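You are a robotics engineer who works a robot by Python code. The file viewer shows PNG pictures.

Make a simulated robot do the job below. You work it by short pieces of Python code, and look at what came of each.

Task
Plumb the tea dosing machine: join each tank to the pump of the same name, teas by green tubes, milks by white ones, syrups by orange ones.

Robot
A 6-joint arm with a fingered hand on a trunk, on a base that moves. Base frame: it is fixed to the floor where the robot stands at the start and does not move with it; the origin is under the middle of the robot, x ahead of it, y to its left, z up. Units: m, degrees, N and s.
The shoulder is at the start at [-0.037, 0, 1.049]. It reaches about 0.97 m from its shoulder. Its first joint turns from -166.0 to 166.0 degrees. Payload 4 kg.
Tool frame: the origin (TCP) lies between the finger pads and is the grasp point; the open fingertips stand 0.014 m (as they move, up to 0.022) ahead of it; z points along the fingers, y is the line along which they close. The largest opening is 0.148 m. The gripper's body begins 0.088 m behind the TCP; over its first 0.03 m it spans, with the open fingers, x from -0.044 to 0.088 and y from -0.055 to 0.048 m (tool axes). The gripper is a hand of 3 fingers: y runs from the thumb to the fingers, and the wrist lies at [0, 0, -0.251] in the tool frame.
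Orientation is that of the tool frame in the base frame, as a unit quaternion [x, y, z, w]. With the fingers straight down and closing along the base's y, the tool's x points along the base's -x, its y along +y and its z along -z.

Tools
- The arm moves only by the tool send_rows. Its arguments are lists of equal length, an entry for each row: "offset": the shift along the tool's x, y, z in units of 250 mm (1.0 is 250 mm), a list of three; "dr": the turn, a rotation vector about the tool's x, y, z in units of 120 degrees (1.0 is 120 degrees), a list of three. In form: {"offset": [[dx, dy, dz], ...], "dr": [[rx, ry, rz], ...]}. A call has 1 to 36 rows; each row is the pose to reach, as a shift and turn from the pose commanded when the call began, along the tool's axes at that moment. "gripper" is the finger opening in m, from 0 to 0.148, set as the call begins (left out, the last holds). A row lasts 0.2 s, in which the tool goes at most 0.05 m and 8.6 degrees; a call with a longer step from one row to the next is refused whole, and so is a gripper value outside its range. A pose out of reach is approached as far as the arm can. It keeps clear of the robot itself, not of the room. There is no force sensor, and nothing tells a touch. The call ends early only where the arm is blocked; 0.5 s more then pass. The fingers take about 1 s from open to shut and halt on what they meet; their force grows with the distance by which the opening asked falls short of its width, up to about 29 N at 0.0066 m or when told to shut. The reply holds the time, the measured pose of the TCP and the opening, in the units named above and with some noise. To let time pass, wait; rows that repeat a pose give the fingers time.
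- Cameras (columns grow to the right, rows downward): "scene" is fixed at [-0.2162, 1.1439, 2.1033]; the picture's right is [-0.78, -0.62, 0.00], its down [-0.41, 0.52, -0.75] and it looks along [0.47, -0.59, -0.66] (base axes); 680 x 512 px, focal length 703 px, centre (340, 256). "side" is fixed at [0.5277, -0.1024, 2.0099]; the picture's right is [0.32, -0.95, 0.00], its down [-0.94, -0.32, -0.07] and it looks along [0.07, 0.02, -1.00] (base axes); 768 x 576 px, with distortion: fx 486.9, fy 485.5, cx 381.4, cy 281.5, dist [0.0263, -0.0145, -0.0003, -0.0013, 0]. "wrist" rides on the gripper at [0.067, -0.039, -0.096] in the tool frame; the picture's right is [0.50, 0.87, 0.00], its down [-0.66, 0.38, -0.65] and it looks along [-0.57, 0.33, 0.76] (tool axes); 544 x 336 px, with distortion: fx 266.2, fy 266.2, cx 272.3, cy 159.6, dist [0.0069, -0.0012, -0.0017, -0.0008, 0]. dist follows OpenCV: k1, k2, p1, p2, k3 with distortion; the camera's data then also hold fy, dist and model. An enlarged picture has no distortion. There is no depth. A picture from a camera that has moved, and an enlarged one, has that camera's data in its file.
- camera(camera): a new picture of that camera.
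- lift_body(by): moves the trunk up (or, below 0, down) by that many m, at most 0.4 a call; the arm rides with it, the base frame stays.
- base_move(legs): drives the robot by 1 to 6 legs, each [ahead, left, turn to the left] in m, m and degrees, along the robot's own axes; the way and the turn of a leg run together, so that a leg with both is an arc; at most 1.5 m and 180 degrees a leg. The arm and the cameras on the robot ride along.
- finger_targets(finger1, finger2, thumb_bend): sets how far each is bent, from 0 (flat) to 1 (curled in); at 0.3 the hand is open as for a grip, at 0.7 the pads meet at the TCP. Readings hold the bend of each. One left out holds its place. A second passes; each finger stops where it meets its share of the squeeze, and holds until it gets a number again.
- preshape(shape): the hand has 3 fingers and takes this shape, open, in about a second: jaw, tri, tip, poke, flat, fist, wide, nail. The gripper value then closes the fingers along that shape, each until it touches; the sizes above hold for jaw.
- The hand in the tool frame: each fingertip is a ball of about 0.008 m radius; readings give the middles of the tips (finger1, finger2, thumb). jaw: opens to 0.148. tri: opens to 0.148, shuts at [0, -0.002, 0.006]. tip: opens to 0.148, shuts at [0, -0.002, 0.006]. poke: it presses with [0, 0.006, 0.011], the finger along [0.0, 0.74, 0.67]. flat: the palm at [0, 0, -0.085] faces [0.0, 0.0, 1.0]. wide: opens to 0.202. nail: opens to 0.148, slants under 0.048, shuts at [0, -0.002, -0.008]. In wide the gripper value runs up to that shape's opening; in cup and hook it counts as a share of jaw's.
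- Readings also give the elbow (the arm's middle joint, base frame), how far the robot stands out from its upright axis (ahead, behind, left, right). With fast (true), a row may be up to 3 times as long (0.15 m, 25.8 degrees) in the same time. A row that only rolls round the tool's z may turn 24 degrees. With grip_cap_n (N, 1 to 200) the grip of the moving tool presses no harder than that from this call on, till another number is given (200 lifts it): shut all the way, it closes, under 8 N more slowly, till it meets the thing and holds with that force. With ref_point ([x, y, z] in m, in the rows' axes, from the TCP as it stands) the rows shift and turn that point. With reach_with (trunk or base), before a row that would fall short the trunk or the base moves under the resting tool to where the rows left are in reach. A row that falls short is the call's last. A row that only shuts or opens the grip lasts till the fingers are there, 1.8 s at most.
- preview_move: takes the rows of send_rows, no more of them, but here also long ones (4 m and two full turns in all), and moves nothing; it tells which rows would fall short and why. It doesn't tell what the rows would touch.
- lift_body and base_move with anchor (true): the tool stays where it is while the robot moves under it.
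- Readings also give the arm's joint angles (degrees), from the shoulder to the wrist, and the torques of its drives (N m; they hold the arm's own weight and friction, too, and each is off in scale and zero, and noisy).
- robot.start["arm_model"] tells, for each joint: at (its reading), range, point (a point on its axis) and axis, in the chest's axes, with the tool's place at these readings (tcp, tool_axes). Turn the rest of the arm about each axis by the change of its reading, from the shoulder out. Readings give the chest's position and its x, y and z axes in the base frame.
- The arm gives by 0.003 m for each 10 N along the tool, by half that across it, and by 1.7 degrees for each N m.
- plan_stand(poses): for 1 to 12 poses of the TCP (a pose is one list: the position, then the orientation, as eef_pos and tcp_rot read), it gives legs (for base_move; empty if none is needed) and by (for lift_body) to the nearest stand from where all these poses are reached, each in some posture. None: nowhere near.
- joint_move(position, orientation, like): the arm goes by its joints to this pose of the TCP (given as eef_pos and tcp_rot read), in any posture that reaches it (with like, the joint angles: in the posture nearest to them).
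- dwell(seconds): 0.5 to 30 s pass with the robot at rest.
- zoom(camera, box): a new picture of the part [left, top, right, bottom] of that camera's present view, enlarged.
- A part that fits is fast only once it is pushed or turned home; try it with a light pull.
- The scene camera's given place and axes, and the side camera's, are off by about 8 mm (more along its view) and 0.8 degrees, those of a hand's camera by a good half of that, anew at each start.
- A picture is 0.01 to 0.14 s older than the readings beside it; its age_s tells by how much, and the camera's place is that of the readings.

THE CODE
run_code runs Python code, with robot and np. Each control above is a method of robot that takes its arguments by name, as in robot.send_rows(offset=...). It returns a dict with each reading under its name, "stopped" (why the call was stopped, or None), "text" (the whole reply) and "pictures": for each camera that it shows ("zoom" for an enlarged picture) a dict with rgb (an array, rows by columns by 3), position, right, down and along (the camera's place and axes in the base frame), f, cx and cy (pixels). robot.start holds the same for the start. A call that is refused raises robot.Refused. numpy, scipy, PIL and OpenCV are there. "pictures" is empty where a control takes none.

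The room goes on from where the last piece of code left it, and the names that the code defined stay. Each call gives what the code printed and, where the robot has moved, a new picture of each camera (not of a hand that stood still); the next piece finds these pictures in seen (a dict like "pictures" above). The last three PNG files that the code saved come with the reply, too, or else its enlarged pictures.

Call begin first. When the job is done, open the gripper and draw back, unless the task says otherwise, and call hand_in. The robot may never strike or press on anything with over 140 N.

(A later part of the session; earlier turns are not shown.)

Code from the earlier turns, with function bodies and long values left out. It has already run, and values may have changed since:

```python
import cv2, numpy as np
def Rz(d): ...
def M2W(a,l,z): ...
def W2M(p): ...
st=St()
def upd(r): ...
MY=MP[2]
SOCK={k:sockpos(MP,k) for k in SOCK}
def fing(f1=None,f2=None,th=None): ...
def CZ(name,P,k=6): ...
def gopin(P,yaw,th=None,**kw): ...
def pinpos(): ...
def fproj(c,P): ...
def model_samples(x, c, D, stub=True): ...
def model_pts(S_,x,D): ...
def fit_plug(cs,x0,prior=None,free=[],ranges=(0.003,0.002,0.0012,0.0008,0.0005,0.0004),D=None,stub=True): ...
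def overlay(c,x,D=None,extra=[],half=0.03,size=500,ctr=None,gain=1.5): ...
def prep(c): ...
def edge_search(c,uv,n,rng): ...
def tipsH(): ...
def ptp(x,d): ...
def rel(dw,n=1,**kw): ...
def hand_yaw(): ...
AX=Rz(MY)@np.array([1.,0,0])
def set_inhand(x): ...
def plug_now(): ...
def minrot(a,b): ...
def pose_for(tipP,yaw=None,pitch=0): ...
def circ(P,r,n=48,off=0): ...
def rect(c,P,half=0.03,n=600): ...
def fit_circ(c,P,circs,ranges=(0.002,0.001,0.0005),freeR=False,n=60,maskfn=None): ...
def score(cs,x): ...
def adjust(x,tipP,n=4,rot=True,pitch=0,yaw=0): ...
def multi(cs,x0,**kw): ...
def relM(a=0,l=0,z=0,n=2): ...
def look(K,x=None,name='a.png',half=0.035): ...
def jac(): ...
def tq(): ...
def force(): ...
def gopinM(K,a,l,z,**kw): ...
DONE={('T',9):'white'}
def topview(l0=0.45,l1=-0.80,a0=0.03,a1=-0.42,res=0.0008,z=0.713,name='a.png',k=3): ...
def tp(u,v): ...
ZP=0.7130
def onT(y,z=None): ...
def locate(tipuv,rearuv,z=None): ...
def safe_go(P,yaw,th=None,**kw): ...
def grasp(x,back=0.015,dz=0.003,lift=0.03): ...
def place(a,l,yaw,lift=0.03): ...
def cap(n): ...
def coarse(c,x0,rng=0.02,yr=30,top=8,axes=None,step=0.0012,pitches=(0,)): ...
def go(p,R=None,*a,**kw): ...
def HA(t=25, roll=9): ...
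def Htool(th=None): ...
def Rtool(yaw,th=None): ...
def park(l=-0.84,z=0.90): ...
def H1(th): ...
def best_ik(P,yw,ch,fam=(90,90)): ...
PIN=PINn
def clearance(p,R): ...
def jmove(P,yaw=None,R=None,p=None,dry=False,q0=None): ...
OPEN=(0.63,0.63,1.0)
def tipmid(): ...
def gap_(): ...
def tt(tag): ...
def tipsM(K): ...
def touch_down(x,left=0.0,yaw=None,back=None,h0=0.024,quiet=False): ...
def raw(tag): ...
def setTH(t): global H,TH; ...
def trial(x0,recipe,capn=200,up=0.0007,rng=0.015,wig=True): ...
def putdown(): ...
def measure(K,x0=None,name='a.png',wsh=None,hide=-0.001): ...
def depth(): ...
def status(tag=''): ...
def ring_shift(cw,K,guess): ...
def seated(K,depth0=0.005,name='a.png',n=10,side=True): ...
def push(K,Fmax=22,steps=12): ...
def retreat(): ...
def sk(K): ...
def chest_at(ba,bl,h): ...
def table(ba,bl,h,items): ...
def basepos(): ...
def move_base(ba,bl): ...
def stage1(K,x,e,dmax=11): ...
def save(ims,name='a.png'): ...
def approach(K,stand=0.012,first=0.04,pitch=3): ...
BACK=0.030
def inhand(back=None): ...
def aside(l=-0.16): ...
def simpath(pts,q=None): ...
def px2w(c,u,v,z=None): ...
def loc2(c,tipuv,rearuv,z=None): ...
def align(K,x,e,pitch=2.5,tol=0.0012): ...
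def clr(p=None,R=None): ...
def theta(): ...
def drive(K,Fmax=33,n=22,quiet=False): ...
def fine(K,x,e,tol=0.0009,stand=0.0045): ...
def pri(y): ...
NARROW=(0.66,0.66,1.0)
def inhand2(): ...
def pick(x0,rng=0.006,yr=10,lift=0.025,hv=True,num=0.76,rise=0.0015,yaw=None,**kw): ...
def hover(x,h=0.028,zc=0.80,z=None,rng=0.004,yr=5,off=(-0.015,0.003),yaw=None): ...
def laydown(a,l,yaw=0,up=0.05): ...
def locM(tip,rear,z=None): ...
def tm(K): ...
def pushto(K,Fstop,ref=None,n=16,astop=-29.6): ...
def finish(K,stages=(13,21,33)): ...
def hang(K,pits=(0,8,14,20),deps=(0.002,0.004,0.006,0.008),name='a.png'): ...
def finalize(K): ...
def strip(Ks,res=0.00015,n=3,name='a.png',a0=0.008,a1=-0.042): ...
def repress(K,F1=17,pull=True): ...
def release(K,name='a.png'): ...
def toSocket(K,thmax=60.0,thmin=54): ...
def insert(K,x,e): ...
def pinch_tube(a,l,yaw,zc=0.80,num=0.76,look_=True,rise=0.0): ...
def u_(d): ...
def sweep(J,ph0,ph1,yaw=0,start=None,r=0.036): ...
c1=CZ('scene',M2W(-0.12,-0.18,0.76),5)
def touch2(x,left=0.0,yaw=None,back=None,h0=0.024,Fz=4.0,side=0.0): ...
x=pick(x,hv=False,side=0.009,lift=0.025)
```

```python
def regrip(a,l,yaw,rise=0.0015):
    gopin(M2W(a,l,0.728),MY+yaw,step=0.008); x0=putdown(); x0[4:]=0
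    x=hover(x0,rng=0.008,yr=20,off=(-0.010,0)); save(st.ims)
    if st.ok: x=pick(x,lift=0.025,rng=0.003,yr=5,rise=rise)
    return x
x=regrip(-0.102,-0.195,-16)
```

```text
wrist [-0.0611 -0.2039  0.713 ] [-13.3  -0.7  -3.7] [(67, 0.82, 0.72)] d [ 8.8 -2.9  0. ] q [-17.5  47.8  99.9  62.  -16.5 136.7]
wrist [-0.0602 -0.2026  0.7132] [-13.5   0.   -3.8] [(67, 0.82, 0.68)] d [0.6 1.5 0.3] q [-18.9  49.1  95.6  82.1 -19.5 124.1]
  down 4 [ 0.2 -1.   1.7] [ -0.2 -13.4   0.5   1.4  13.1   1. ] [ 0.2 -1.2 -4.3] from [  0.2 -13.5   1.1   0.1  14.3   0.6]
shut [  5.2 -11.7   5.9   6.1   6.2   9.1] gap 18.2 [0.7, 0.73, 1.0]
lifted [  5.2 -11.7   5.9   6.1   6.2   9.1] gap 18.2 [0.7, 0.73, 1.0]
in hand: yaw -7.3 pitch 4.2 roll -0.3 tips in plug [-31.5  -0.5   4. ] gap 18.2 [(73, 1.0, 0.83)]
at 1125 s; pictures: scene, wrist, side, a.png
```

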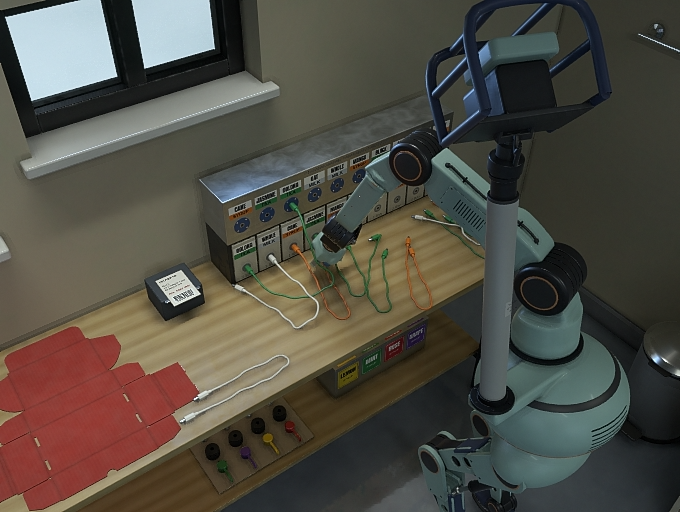

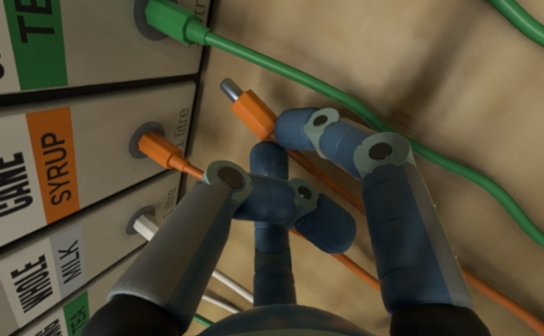

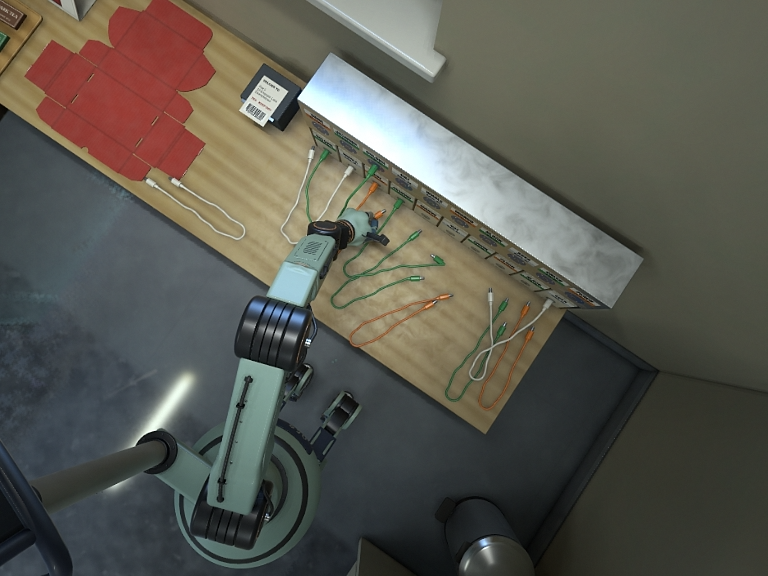

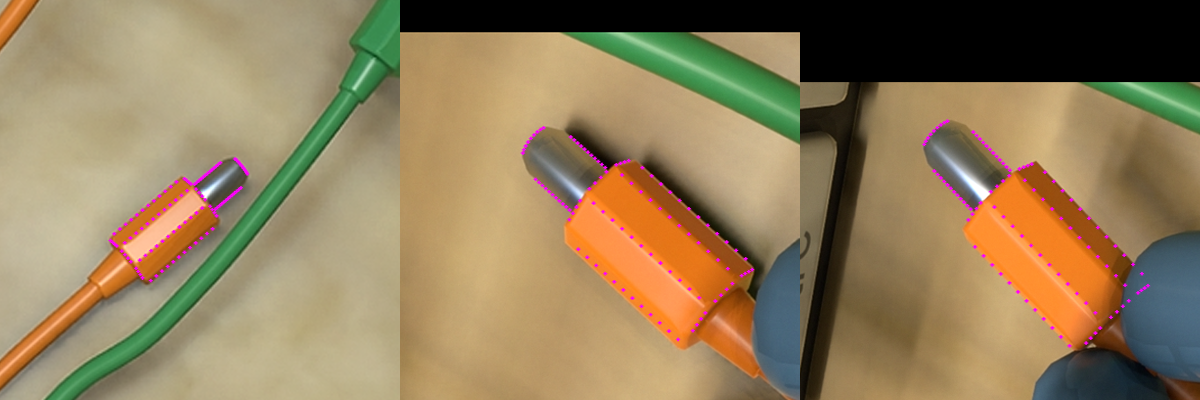

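```python
x=regrip(-0.102,-0.193,-6,rise=0.0007)
```

```text
wrist [-0.065  -0.2039  0.7131] [-10.6  -0.6  -4. ] [(67, 0.82, 0.7)] d [1.7 0.2 0.1] q [-19.3  48.8  96.9  79.8 -19.9 127.5]
wrist [-0.0654 -0.2031  0.7131] [-10.6  -0.9   1.3] [(71, 0.77, 0.72)] d [-0.6  0.6  0. ] q [-18.5  48.5  97.3  77.  -18.4 126.8]
  down 5 [-0.9  0.8 -0.8] [  0.6 -12.3   1.3  -0.3  12.9   1.1] [ 0.9 -0.1 -5.1] from [  0.5 -13.6   0.2   0.4  13.3  -0.4]
shut [ 4.1 -9.3  5.4  5.   9.3  5.4] gap 18.6 [0.71, 0.71, 1.0]
lifted [ 4.1 -9.3  5.4  5.   9.3  5.4] gap 18.6 [0.71, 0.71, 1.0]
in hand: yaw 0.9 pitch 0.1 roll 3.9 tips in plug [-29.6  -0.2  -1.4] gap 18.6 [(63, 1.0, 0.77)]
at 1144 s; pictures: scene, wrist, side, a.png
```

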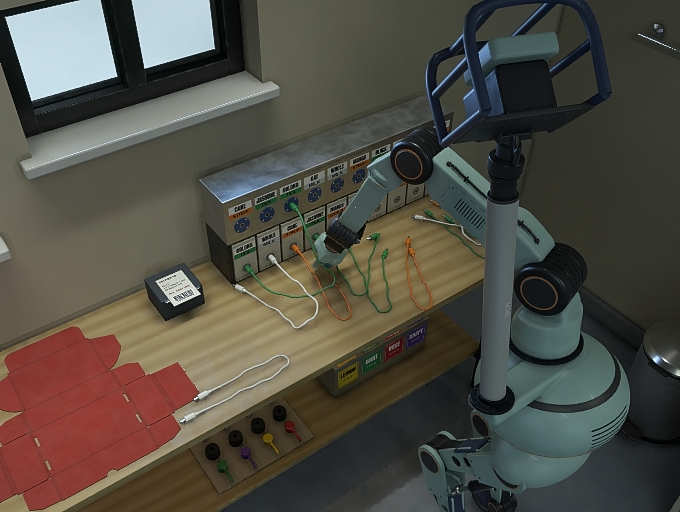

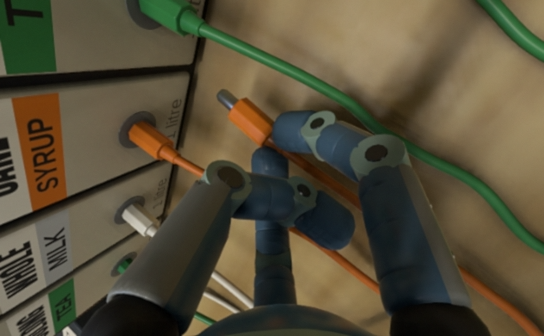

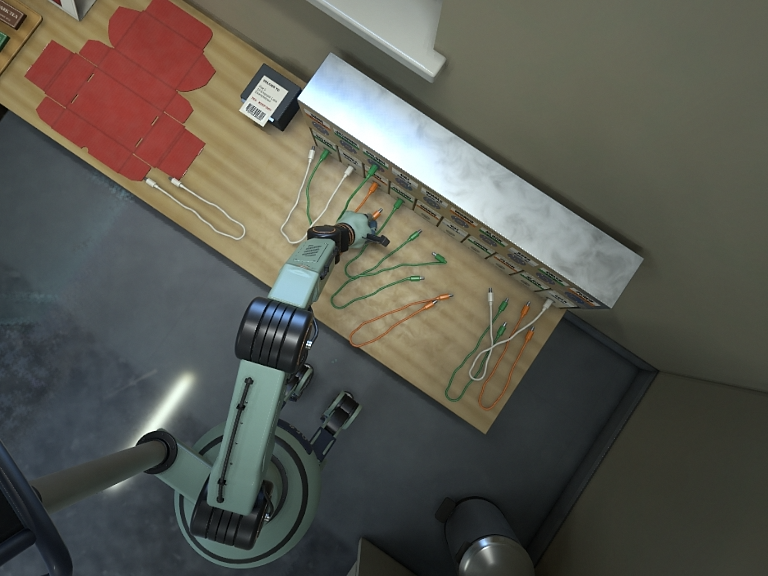

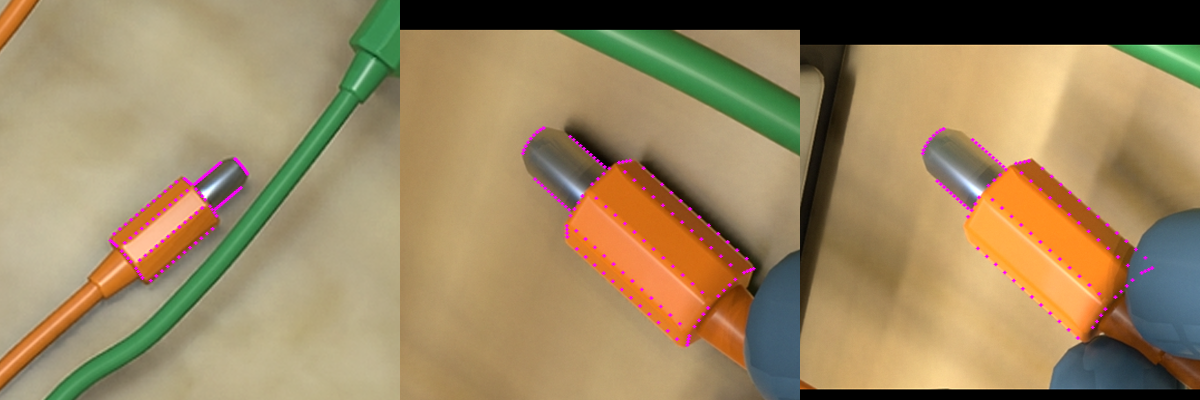

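```python
K=('P',0)
for w,yw in [((-0.105,-0.215,0.785),-10),((-0.17,-0.25,0.82),-15),((-0.20,-0.21,0.92),-10),((-0.18,-0.08,0.94),0),((-0.105,0.0,0.912),0)]:
    gopin(M2W(*w),MY+yw,step=0.015)
upd(robot.dwell(seconds=0.5)); tt('up'); x=inhand(); 
c1=CZ('scene',M2W(-0.12,-0.08,0.80),3.5); save(st.ims[-1:]+[c1['rgb']],'b.png')
if st.ok and abs(x[4])<20: x,e=toSocket(K)
```

```text
up [ 5.5 -7.8  5.1  4.2  9.6  4.9] gap 17.4 [0.71, 0.7, 1.0]
in hand: yaw 4.8 pitch 10.9 roll 20.0 tips in plug [-32.1  -0.1  -0.3] gap 17.4 [(76, 1.0, 0.84)]
at socket [ 5.5 -7.8  5.1  4.2  9.6  4.9] gap 17.4 [0.71, 0.7, 1.0]
[-33.3  46.9  67.6 143.4 -38.2  61.9]
tip-socket mm [-12.84  -1.92  -3.4 ] yaw 0.1 pitch 5.6 roll 29.1 [(64, 0.91, 0.74), (45, 0.58, 0.59)] hole True 0.95 wsh [ 1.5 -2.  -0.3] wrist only [-12.7  -2.   -3.5] [0.2 5.4] 0.78
tip-socket mm [-10.78  -2.27   8.13] yaw 1.1 pitch 6.8 roll 27.2 [(69, 0.72, 0.62), (33, 0.7, 0.54)] hole False 0.4 wsh [0.4 1.2 1. ] wrist only [-7.3  1.8  0.8] [-0.5  6.1] 0.76
tip-socket mm [-0.08  1.4  -3.98] yaw -1.1 pitch 8.3 roll 28.0 [(68, 0.9, 0.76), (32, 0.91, 0.71)] hole False 0.86 wsh [ 1.4 -1.4 -0.1] wrist only [-0.2  1.2 -3.8] [-0.8  7.6] 0.78
tip-socket mm [-4.02  0.85 -3.09] yaw 0.8 pitch 4.7 roll 27.7 [(61, 0.82, 0.74), (47, 0.89, 0.75)] hole False 0.89 wsh [ 0.6 -1.2 -0.4] wrist only [-4.1  0.3 -2.2] [-0.1  5.9] 0.78
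tip-socket mm [-4.62  0.04 -0.71] yaw 1.3 pitch 4.0 roll 28.2 [(57, 0.89, 0.76), (45, 0.89, 0.78)] hole False 0.93 wsh [1.1 0.2 0.8] wrist only [-4.3 -0.1 -0.6] [0.2 5.6] 0.77
[-33.   47.9  64.7 144.8 -39.4  59.9] 60.2 -4.8 True
at 1162 s; pictures: scene, wrist, side, b.png, a.png
```

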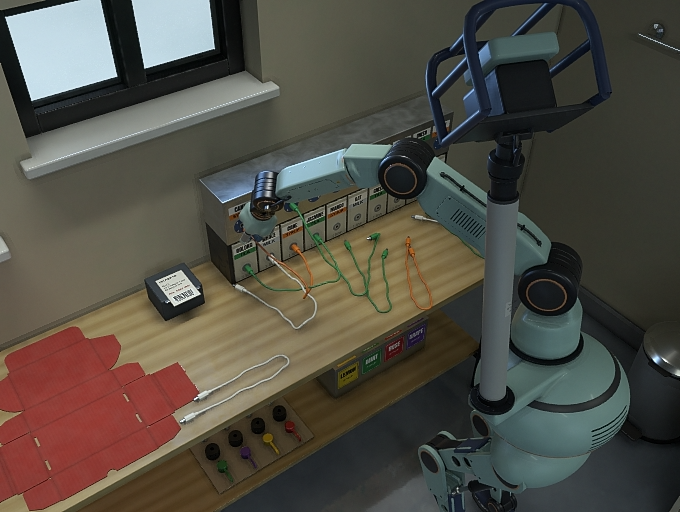

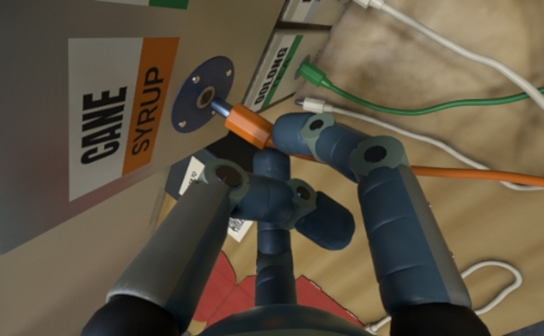

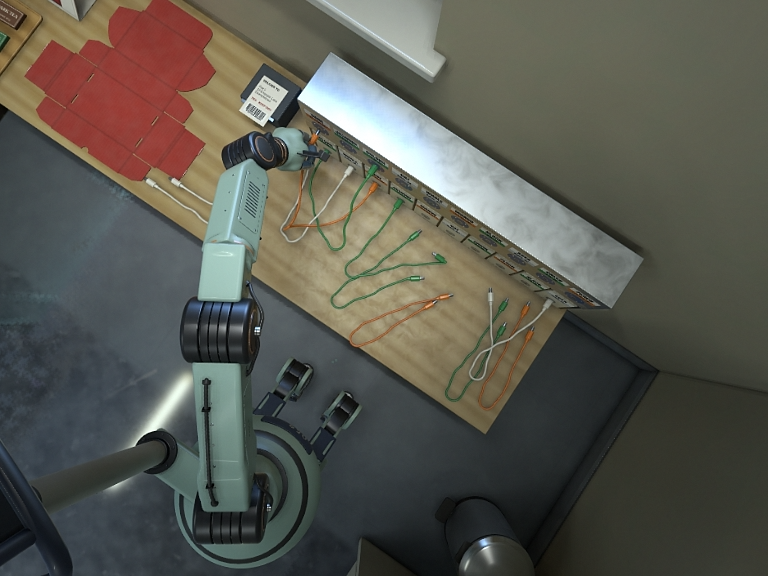

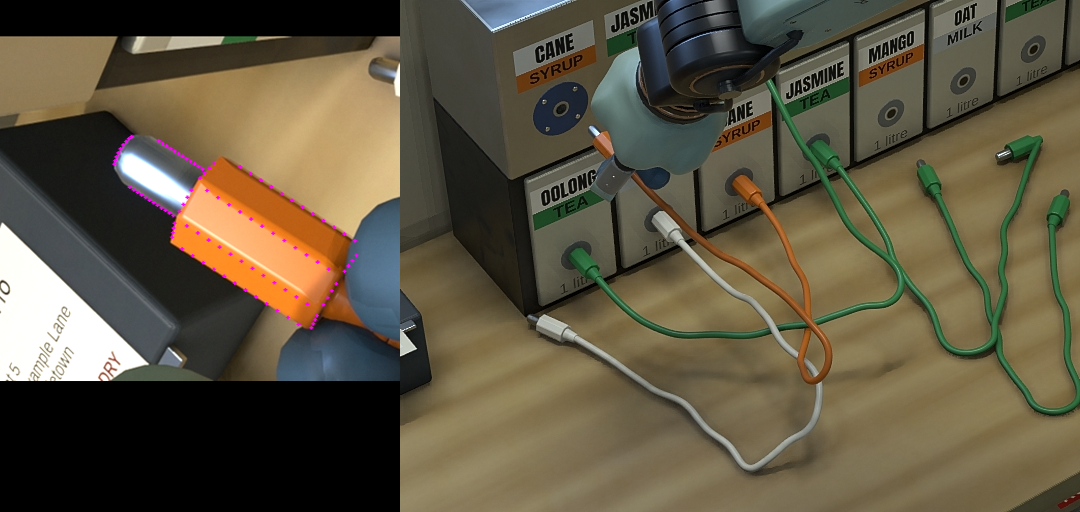

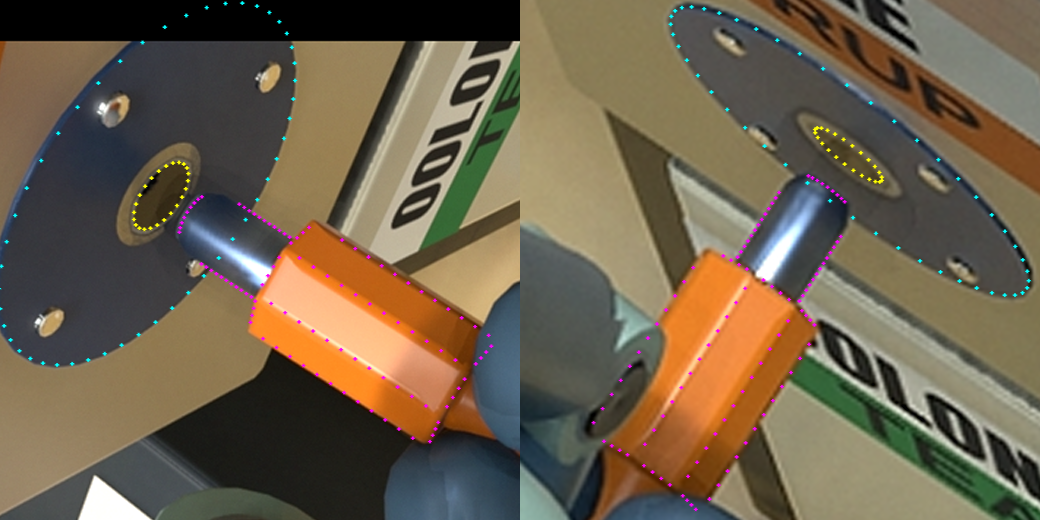

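```python
_measure0=measure
def measure(K,x0=None,name='a.png',**kw):
    pred=plug_now() if x0 is None else x0; w0=st.wsh.copy(); res=[]
    for i in range(3):
        x,e=_measure0(K,x0,name,**kw); dev=np.linalg.norm(ptp(x,[.013,0,0])-st.wsh-ptp(pred,[.013,0,0]))
        res.append((dev,x,e,st.wsh.copy(),st.qm))
        if dev<0.004 and st.qm[0][1]>0.75: return x,e
        if i and np.linalg.norm(e-res[-2][2])<0.0012 and st.qm[0][1]>0.75: return x,e
    _,x,e,st.wsh,st.qm=min(res,key=lambda r:r[0]); return x,e
def finish(K,stages=(13,21,33)):
    for Fs in stages:
        x,C=hang(K,pits=(-5,0,6),deps=(0.002,0.005,0.008,0.011)); g=(SOCK[K]-x[:3])@AX*1000; F=force()
        if st.qh<0.6: print('UNSURE'); st.ok=False; return x,g
        if g<0.8 and F[0]>14: break
        if g>10.5: print('NOT IN'); st.ok=False; return x,g
        c=np.clip(-0.8*C,-3,3) if g>5.5 else np.clip(-0.35*C+[0,-0.25*F[1],-0.3*(F[2]-1)],-2,2)
        ref=tm(K)+[0,c[1],c[2]]
        if np.hypot(c[1],c[2])>0.8: relM(0,c[1],c[2])
        w=pushto(K,Fs,ref)
        if w!='force': break
    x,C=hang(K,pits=(-5,3),deps=(0.005,0.008,0.011,0.013)); g=(SOCK[K]-x[:3])@AX*1000; st.ok=g<1.5 and st.qh>0.6
    return x,g
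x,g=insert(K,x,e); print(g,st.ok)
```

```text
tips in plug [-32.4   1.4   1.1]
a-45.0 l2.1 z-2.0 g17.4 F[-0.2  0.   0.2] | a-40.9 l-0.1 z-2.3 g17.4 F[1.6 0.1 0.5] there
hang gap 10.2 [ -0.2   7.  -23.2] [(43, 0.86)] cone [-40.    0.3  -5.3] tips [-40.8  -1.4  -3. ] ring 0.72
[ 1.6 -0.1  1.4]
hang gap 10.7 [  2.7  -3.5 -16.4] [(31, 0.94)] cone [-40.6  -1.7   2.7] tips [-40.6  -0.1   2.2] ring 0.57
[3.3 0.2 0.5]
hang gap 9.1 [-2.8  5.  22.2] [(42, 0.98)] cone [-38.9   2.5  -3.2] tips [-40.1   2.3   0.9] ring 0.62
[2.5 0.1 0.8]
hang gap 9.6 [  3.3  -3.3 -16.3] [(32, 0.94)] cone [-39.5  -2.1   2.4] tips [-40.5  -0.2   4.6] ring 0.62
[4.  0.3 0.2]
hang gap 9.1 [ -0.9   2.  -18.4] [(32, 0.97)] cone [-39.1   0.3  -1.4] tips [-39.7   0.3   0.2] ring 0.47
a-39.0 l-0.8 z2.1 g16.1 F[4.4 0.3 0.7] | a-37.5 l-1.4 z0.4 g17.4 F[6.9 0.4 0.2] | a-37.0 l1.0 z-0.8 g17.4 F[8.  0.6 0. ] force
hang gap 6.3 [-1.8  3.5  9.2] [(45, 0.93)] cone [-36.2   0.9  -1.9] tips [-36.8   2.   -0.2] ring 0.7
a-37.2 l0.1 z2.1 g17.1 F[10.4  0.8  0.2] | a-33.9 l0.0 z1.4 g15.4 F[13.6  0.8 -1.1] force
hang gap 5.4 [-1.2  4.7 22. ] [(39, 0.95)] cone [-35.3   0.9  -2.8] tips [-32.9  -0.6   1.4] ring 0.53
a-32.8 l-0.1 z2.4 g15.2 F[13.7  0.9  0.7] | a-32.1 l-1.6 z2.3 g16.7 F[17.2  0.7 -1. ] | a-32.5 l-1.0 z1.4 g16.9 F[20.   1.4 -1.6] | a-28.0 l-0.4 z1.9 g16.2 F[16.8  1.  -0.8] there
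hang gap -0.4 [-1.5  5.5 -4.7] [(37, 0.92)] cone [-29.5   1.3  -2.5] tips [-28.4   0.1   2. ] ring 0.82
-0.3928366791596744 True
at 1177 s; pictures: scene, wrist, side, a.png
```

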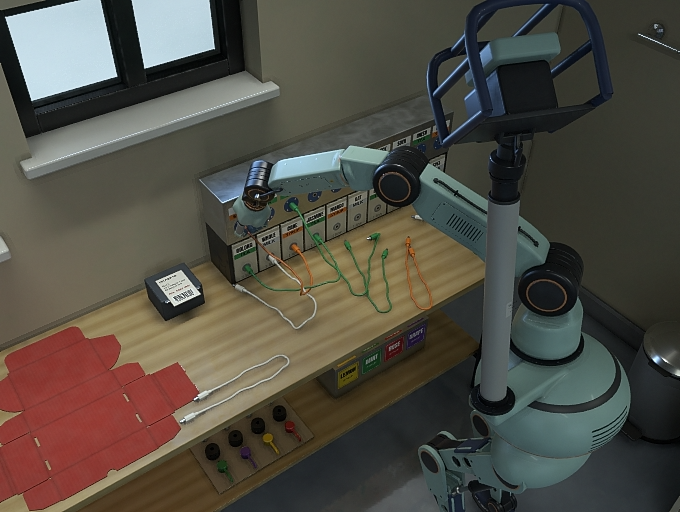

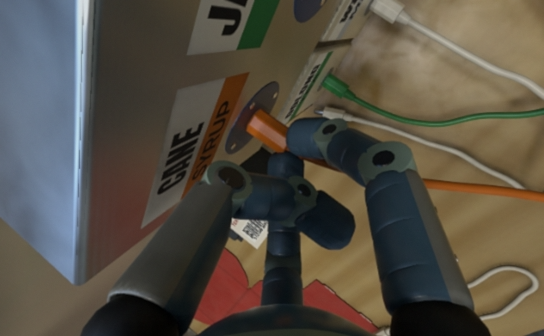

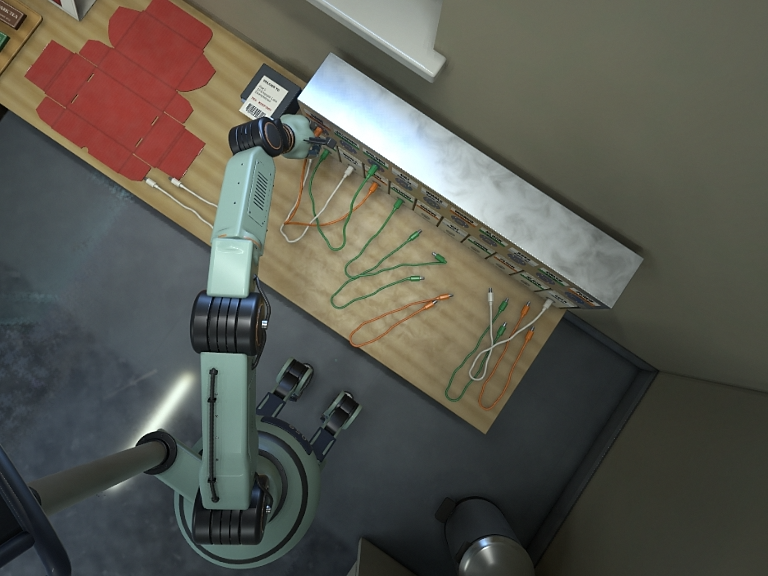

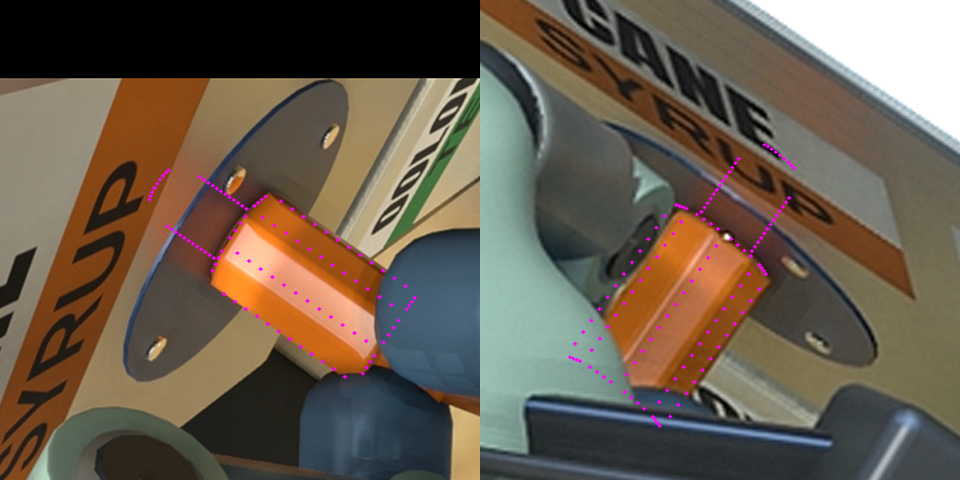

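```python
def seat(K):
    for i in range(3):
        F=force()
        if gap_()>21 or gap_()<14 or clr().min()<5: break
        relM(1.5 if F[0]<19 else 0,np.clip(-0.2*F[1],-.7,.7),np.clip(0.5*(1.5-F[2]),-0.5,1.5)); 
    upd(robot.dwell(seconds=0.5)); status('seat')
def finalize(K):
    seat(K); hang(K,pits=(0,),deps=(0.013,),name=None or 'a.png'); im=st.ims
    xs,gap=release(K,name=None); DONE[K]=round(gap*1000,1); retreat(); return im
im=finalize(K)
gopin(M2W(-0.14,-0.02,0.99),MY-5); gopin(M2W(-0.22,-0.34,0.99),MY-40)
topview(0.25,-0.55,0.03,-0.40,res=0.0007,name='b.png')
c2=CZ('scene',M2W(-0.13,-0.09,0.78),3.5); save(strip([K],name='c.png')+[c2['rgb']],'c.png')
```

```text
seat tips [-28.5  -8.5   2.5 -28.9   7.1   3.8] gap 15.6 F [19.8  0.7  0.2]
hang gap 0.2 [  1.   -1.6 -18.2] [(33, 0.88)] cone [-30.2  -0.4   1.5] tips [-29.7  -0.7   2.8] ring 0.72
pull tips [-30.   -8.8   5.6 -30.    8.4   6.9] gap 17.3 F [-2.6  0.7  3.8]
('P', 0) gap mm 0.6 yaw 0.5 pitch -1.7 roll 12.3 [(36, 0.81), (36, 1.0)] ring 0.67 [ 1.1 -1.5  0.1]
at 1191 s; pictures: scene, wrist, side, a.png, b.png, c.png
```

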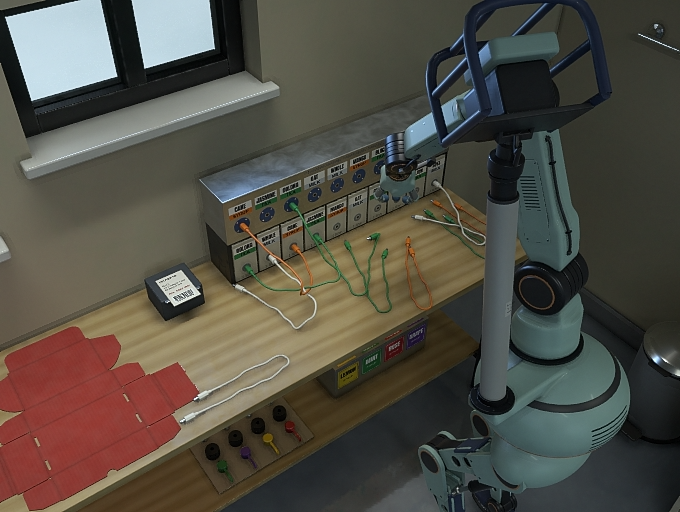

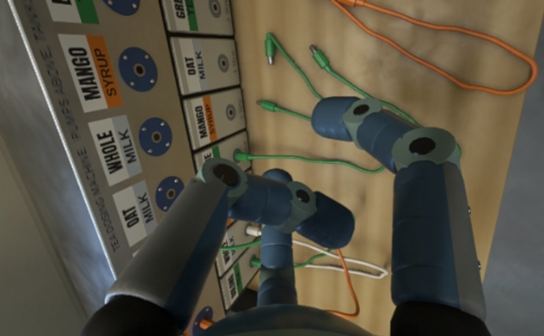

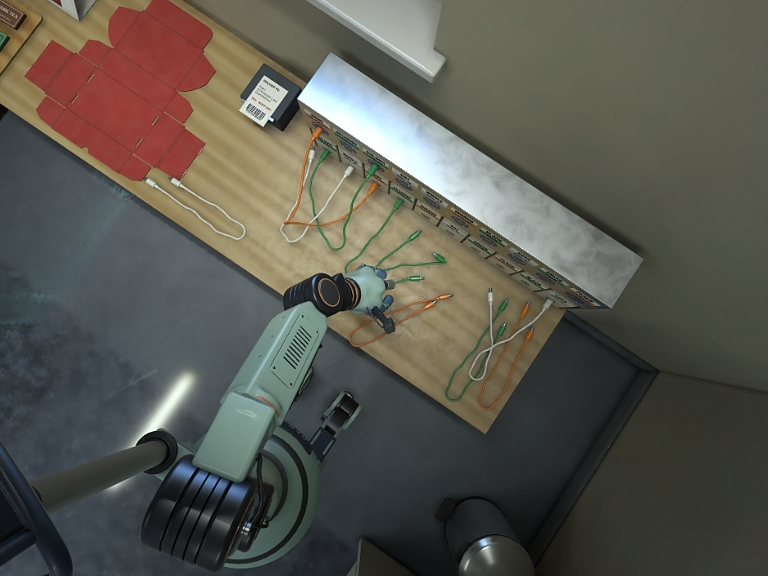

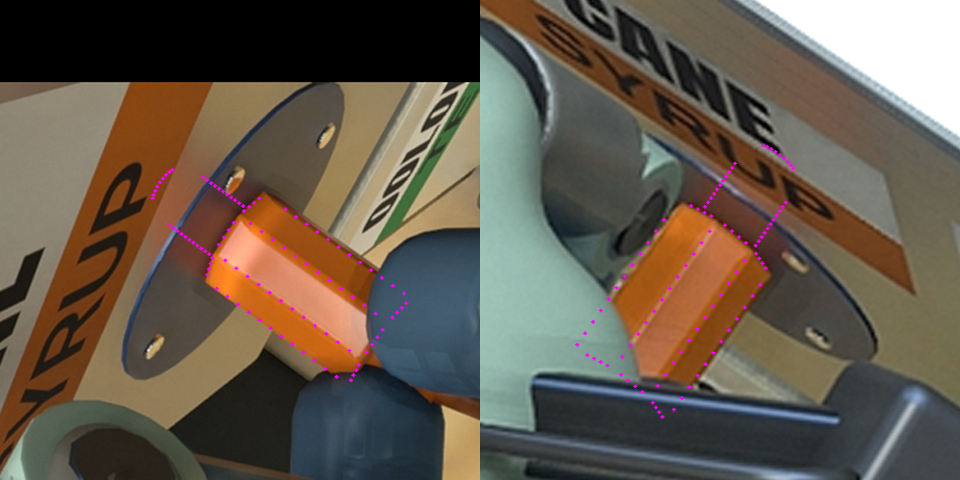

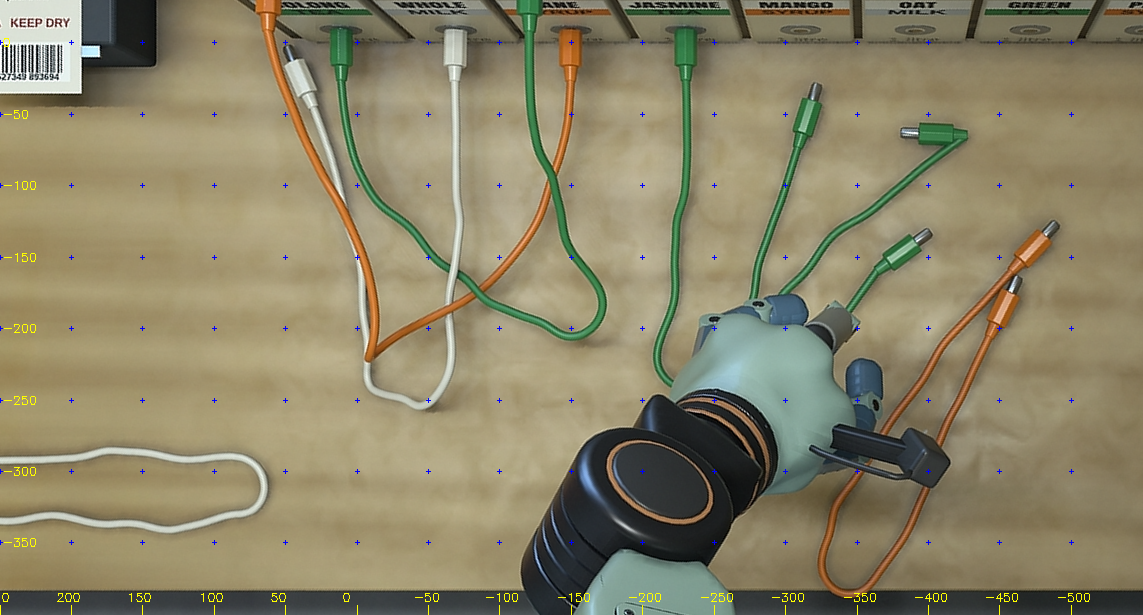

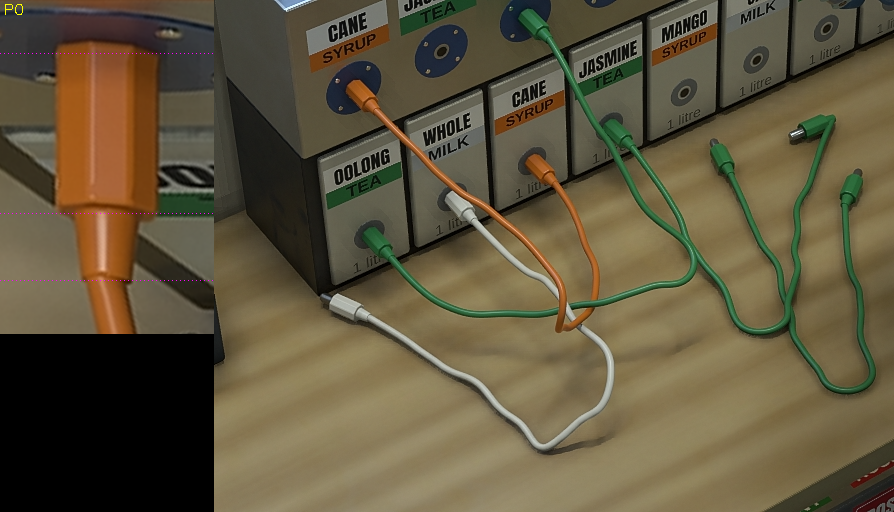

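```python
items=[('sw1',(-0.08,-0.385,0.716),-28),('sw2',(-0.035,-0.40,0.716),-28),('sw3',(-0.035,-0.44,0.716),-28),('pick',(-0.06,-0.43,0.715),-35),('mid',(-0.2,-0.25,0.93),-15),sk(('P',1))]
for bl,h in ((-0.42,1.09),(-0.38,1.09)): table(-0.69,bl,h,items)
R=Rtool(MY-28); print(clr(M2W(-0.035,-0.40,0.716)-R@PIN,R))
```

```text
-- base -0.69 -0.42 1.09
sw1 [array([-10.,  53.,  93.,  86., -21., 127.])]
sw2 [array([ -8.,  57.,  82., 102., -20., 108.])]
sw3 [array([ -4.,  56.,  83.,  99., -18., 108.])]
pick [array([ -7.,  55.,  87.,  98., -22., 118.])]
mid [array([-28.,  19., 116., 112., -28., 102.])]
('P', 1) [array([-32.,  49.,  63., 144., -37.,  55.])]
-- base -0.69 -0.38 1.09
sw1 [array([ -6.,  52.,  94.,  79., -19., 130.])]
sw2 [array([ -4.,  56.,  83.,  99., -18., 108.])]
sw3 [array([ -0.,  56.,  84.,  96., -15., 108.])]
pick [array([ -3.,  55.,  88.,  94., -20., 118.])]
mid [array([-24.,  17., 119., 108., -24., 102.])]
('P', 1) [array([-29.,  45.,  70., 143., -32.,  55.])]
[62.7 30.1 23.8 31.8 75.6 36.6]
at 1191 s; pictures: none, as the robot has not moved
```

```python
J=W2M(tp(965,134)); print(J)
move_base(-0.69,-0.405)
sweep(J,92,-35,yaw=-28,start=J[:2]+0.062*u_(112))
gopin(M2W(-0.15,-0.36,0.86),MY-30); c2=CZ('side',M2W(-0.08,-0.41,0.72),5); save(c2['rgb'])
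```

```text
[-0.0638 -0.4255  0.713 ]
base (array([-0.6896, -0.4036]), np.float64(-0.06397326302355033)) hand [-0.2201 -0.4058  0.9909]
tips [ 3.75 -0.45  2.6 ] 14.9
at 1210 s; pictures: scene, wrist, side, a.png
```

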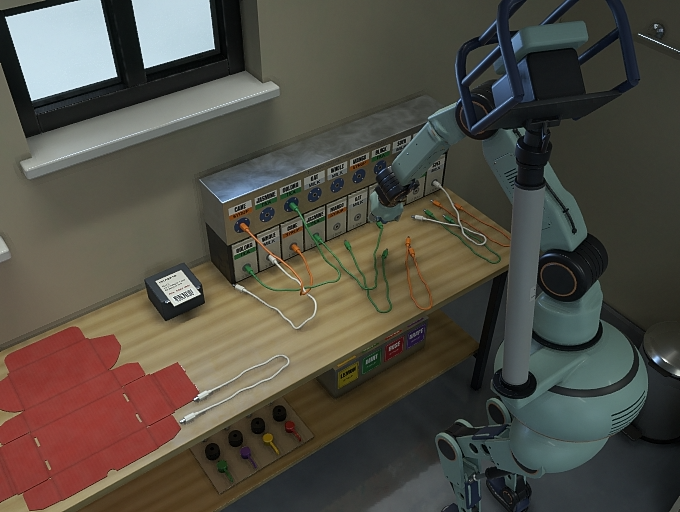

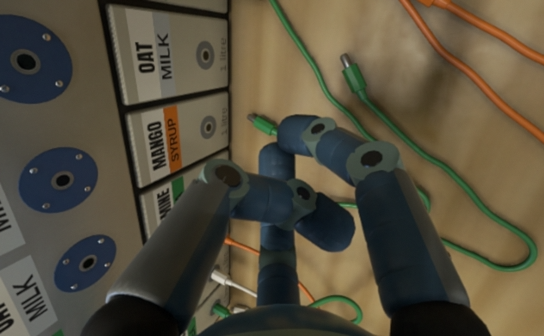

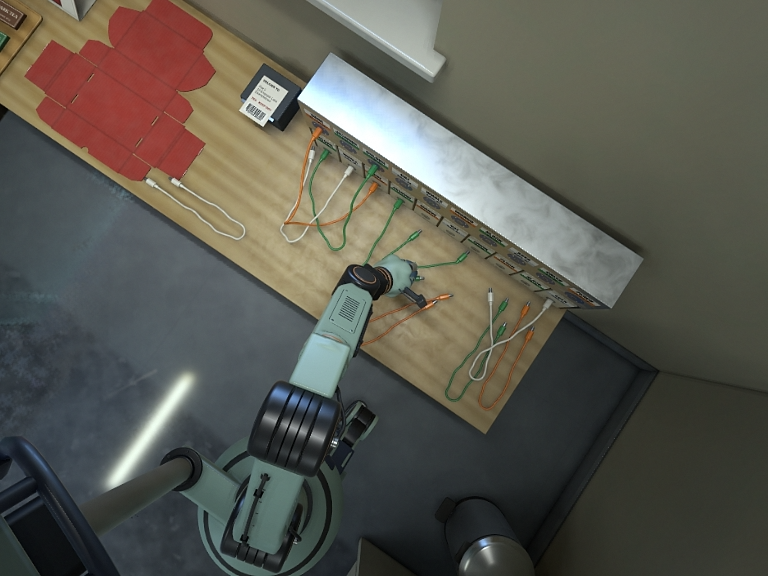

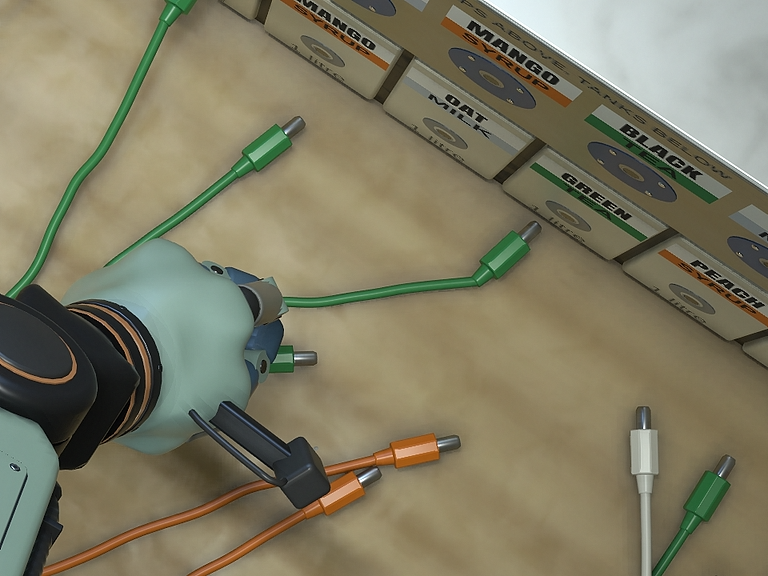

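```python
x=loc2(c2,(537,225),(477,281)); G=W2M(ptp(x,[-0.03,0,0])); print(G)
for bl in (-0.405,-0.50,-0.56): table(-0.69,bl,1.09,[('pick',(G[0],G[1],0.715),x[3]-MY),('pick',(G[0],G[1],0.715),x[3]-MY-5),('hov',(G[0]-0.01,G[1],0.745),x[3]-MY-5)])
```

```text
side [-0.0165 -0.4568  0.713 ] [-13.5  -0.9   3.8] [(69, 0.94, 0.75)]
[-0.0457 -0.4498  0.7135]
-- base -0.69 -0.405 1.09
pick [array([  1.,  54.,  89.,  54.,  -8., 136.])]
pick [array([  0.,  54.,  89.,  71., -10., 125.])]
hov [array([  0.,  50.,  93.,  74., -10., 122.])]
-- base -0.69 -0.5 1.09
pick [array([ -8.,  55.,  88.,  79., -13., 119.])]
pick [array([ -9.,  55.,  87.,  88., -16., 115.])]
hov [array([-10.,  50.,  91.,  90., -16., 114.])]
-- base -0.69 -0.56 1.09
pick [array([-14.,  56.,  85.,  91., -16., 111.])]
pick [array([-15.,  57.,  83.,  98., -20., 109.])]
hov [array([-15.,  52.,  88.,  99., -20., 109.])]
at 1210 s; pictures: 2138_zoom.png
```

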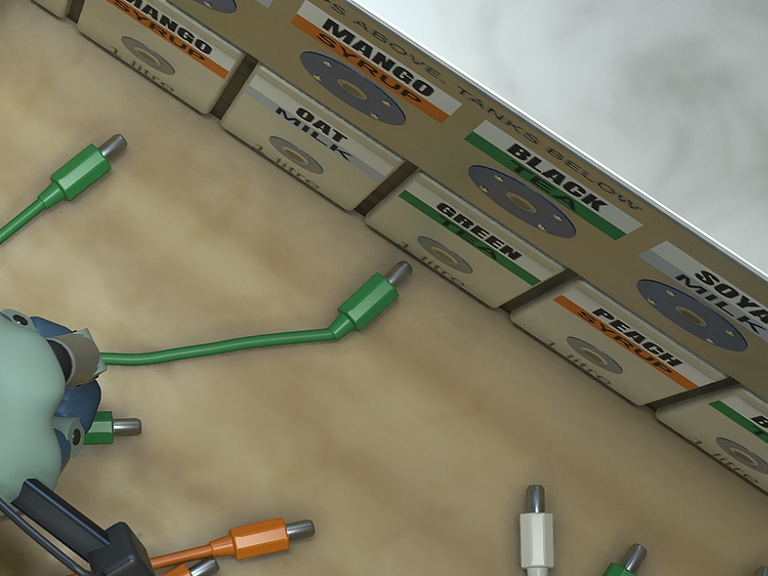

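```python
def pick(x0,rng=0.006,yr=10,lift=0.025,hv=True,num=0.76,rise=0.0008,yaw=None,pull=0.0,hoff=(-0.010,0),**kw):
    x=hover(x0,rng=rng,yr=yr,off=hoff,yaw=yaw) if hv else x0
    if hv and not st.ok: save(st.ims); print('NOT FOUND'); return x
    touch2(x,yaw=yaw,**kw)
    if not st.ok: print('BLOCKED'); st.ims=st.ims[:2]+[overlay(CZ('wrist',x[:3],2.5),x,size=400,half=0.04)]; save(st.ims); return x
    if rise: rel([0,0,rise],1)
    fing(num,num); tt('shut')
    rel(Rz(hand_yaw())@[-pull,0,lift],5); upd(robot.dwell(seconds=0.5)); tt('lifted')
    return inhand()
def regrip(a,l,yaw,rise=0.0008):
    gopin(M2W(a,l,0.728),MY+yaw,step=0.008); x0=putdown(); x0[4:]=0
    x=hover(x0,rng=0.008,yr=20,off=(-0.010,0)); save(st.ims)
    if st.ok: x=pick(x,lift=0.025,rng=0.003,yr=5,rise=rise)
    return x
move_base(-0.69,-0.49)
x=pick(x,pull=0.015,rng=0.008)
```

```text
base (array([-0.6868, -0.4882]), np.float64(-0.2639732630235496)) hand [-0.1498 -0.444   0.8582]
wrist [-0.0151 -0.4566  0.7132] [-12.9   0.9   0.4] [(71, 0.7, 0.62)] d [1.3 0.5 0.2] q [ -7.8  50.2  91.7  78.5 -12.5 118.9]
  down 3 [-1.7 -1.1  0. ] [  1.4 -13.    0.9   1.   12.5   0.3] [ 3.   0.3 -5.6] from [  0.4 -12.5   0.6   0.8  14.5   0.9]
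shut [  3.  -10.2   4.9   4.1   9.1   6.6] gap 19.4 [0.7, 0.71, 1.0]
lifted [  3.  -10.2   4.9   4.1   9.1   6.6] gap 19.4 [0.7, 0.71, 1.0]
in hand: yaw -3.1 pitch -2.5 roll 4.1 tips in plug [-32.1  -0.5  -1.3] gap 19.4 [(65, 0.88, 0.7)]
at 1227 s; pictures: scene, wrist, side, a.png
```

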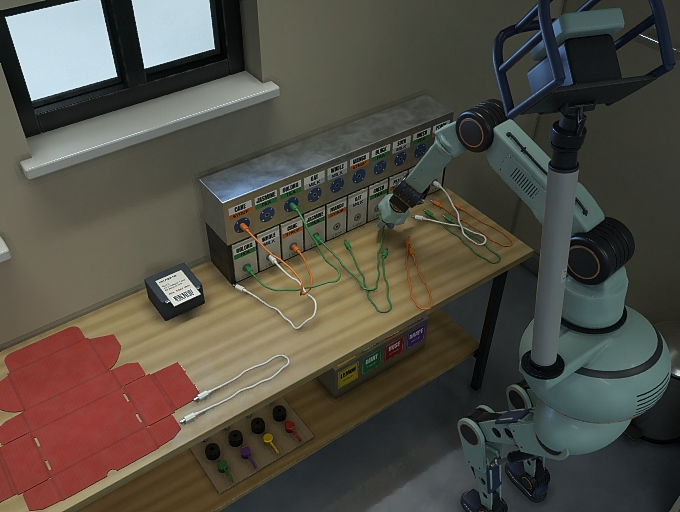

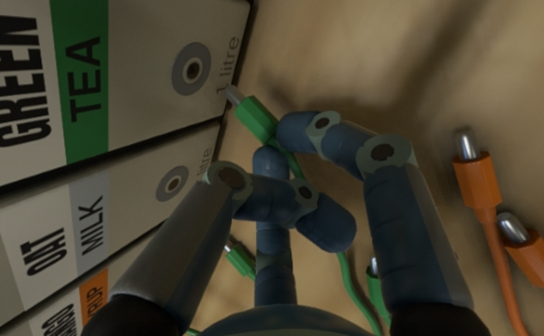

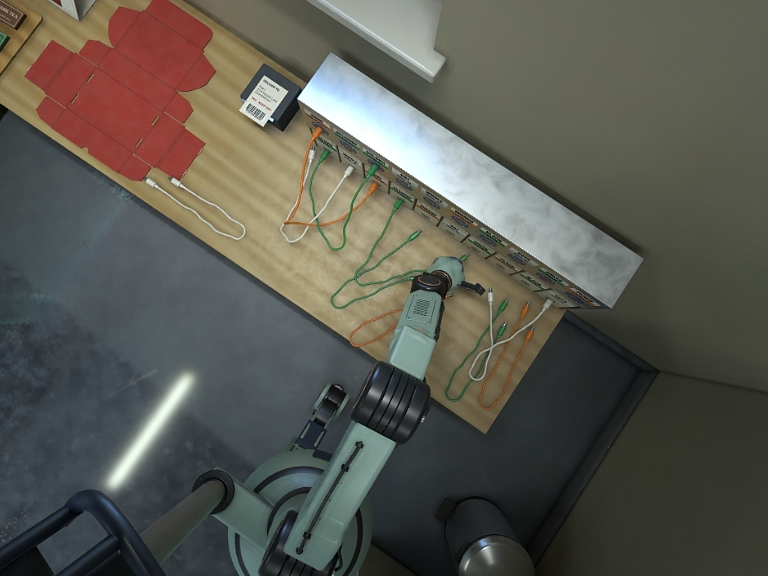

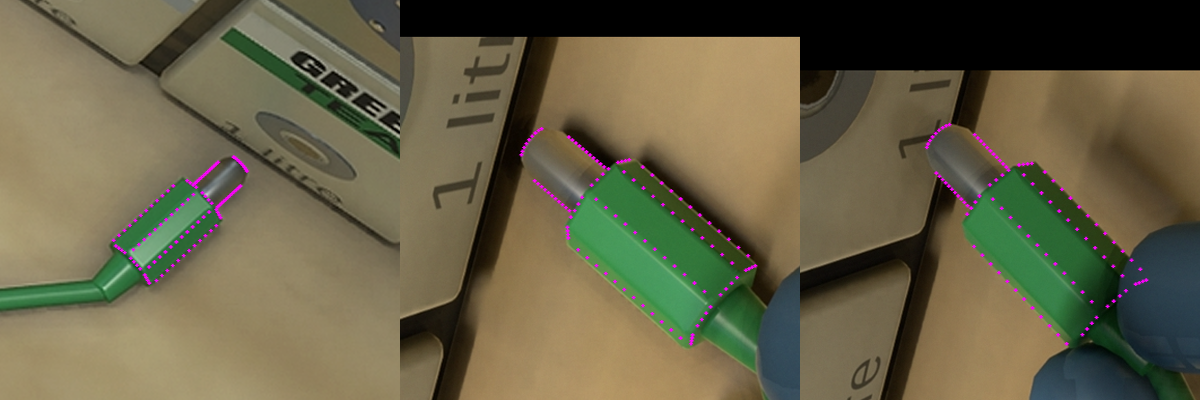

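```python
K=('P',1)
gopin(M2W(-0.10,-0.42,0.84),MY-15,step=0.015); gopin(M2W(-0.14,-0.36,0.945),MY-8,step=0.015)
move_base(-0.69,-0.36)
gopin(M2W(-0.14,-0.10,0.95),MY,step=0.015); gopin(M2W(-0.10,-0.078,0.915),MY,step=0.012)
upd(robot.dwell(seconds=0.5)); tt('up'); x=inhand(); 
c1=CZ('scene',M2W(-0.12,-0.12,0.80),3.5); save(st.ims[-1:]+[c1['rgb']],'b.png')
if st.ok and abs(x[4])<20: x,e=toSocket(K)
```

```text
base (array([-0.695 , -0.3644]), np.float64(-0.2639732630235496)) hand [-0.1426 -0.2326  0.9448]
up [ 3.8 -9.2  5.4  3.5  7.4  6.5] gap 16.6 [0.7, 0.71, 1.0]
in hand: yaw -2.5 pitch -9.9 roll -21.5 tips in plug [-33.2  -1.7   3.8] gap 16.6 [(58, 0.95, 0.78)]
at socket [ 3.8 -9.2  5.4  3.5  7.4  6.5] gap 16.6 [0.7, 0.71, 1.0]
[-28.4  38.8  82.8 130.3 -24.1  66.2]
tip-socket mm [-11.26  -2.28   2.37] yaw 0.9 pitch -8.9 roll -21.3 [(49, 1.0, 0.74), (34, 0.79, 0.68)] hole True 0.97 wsh [ 1.6 -1.3  0.3] wrist only [-11.4  -2.9   3.5] [-0.1 -7.3] 0.77
tip-socket mm [-5.44 -0.66  0.21] yaw -2.0 pitch -7.2 roll -21.7 [(50, 1.0, 0.74), (21, 0.71, 0.64)] hole False 0.93 wsh [ 1.7 -0.3  0.8] wrist only [-5.7 -1.   0.7] [-1.8 -7.4] 0.75
[-29.   40.5  80.  130.3 -26.6  67.6] 54.0 0.2 True
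at 1241 s; pictures: scene, wrist, side, b.png, a.png
```

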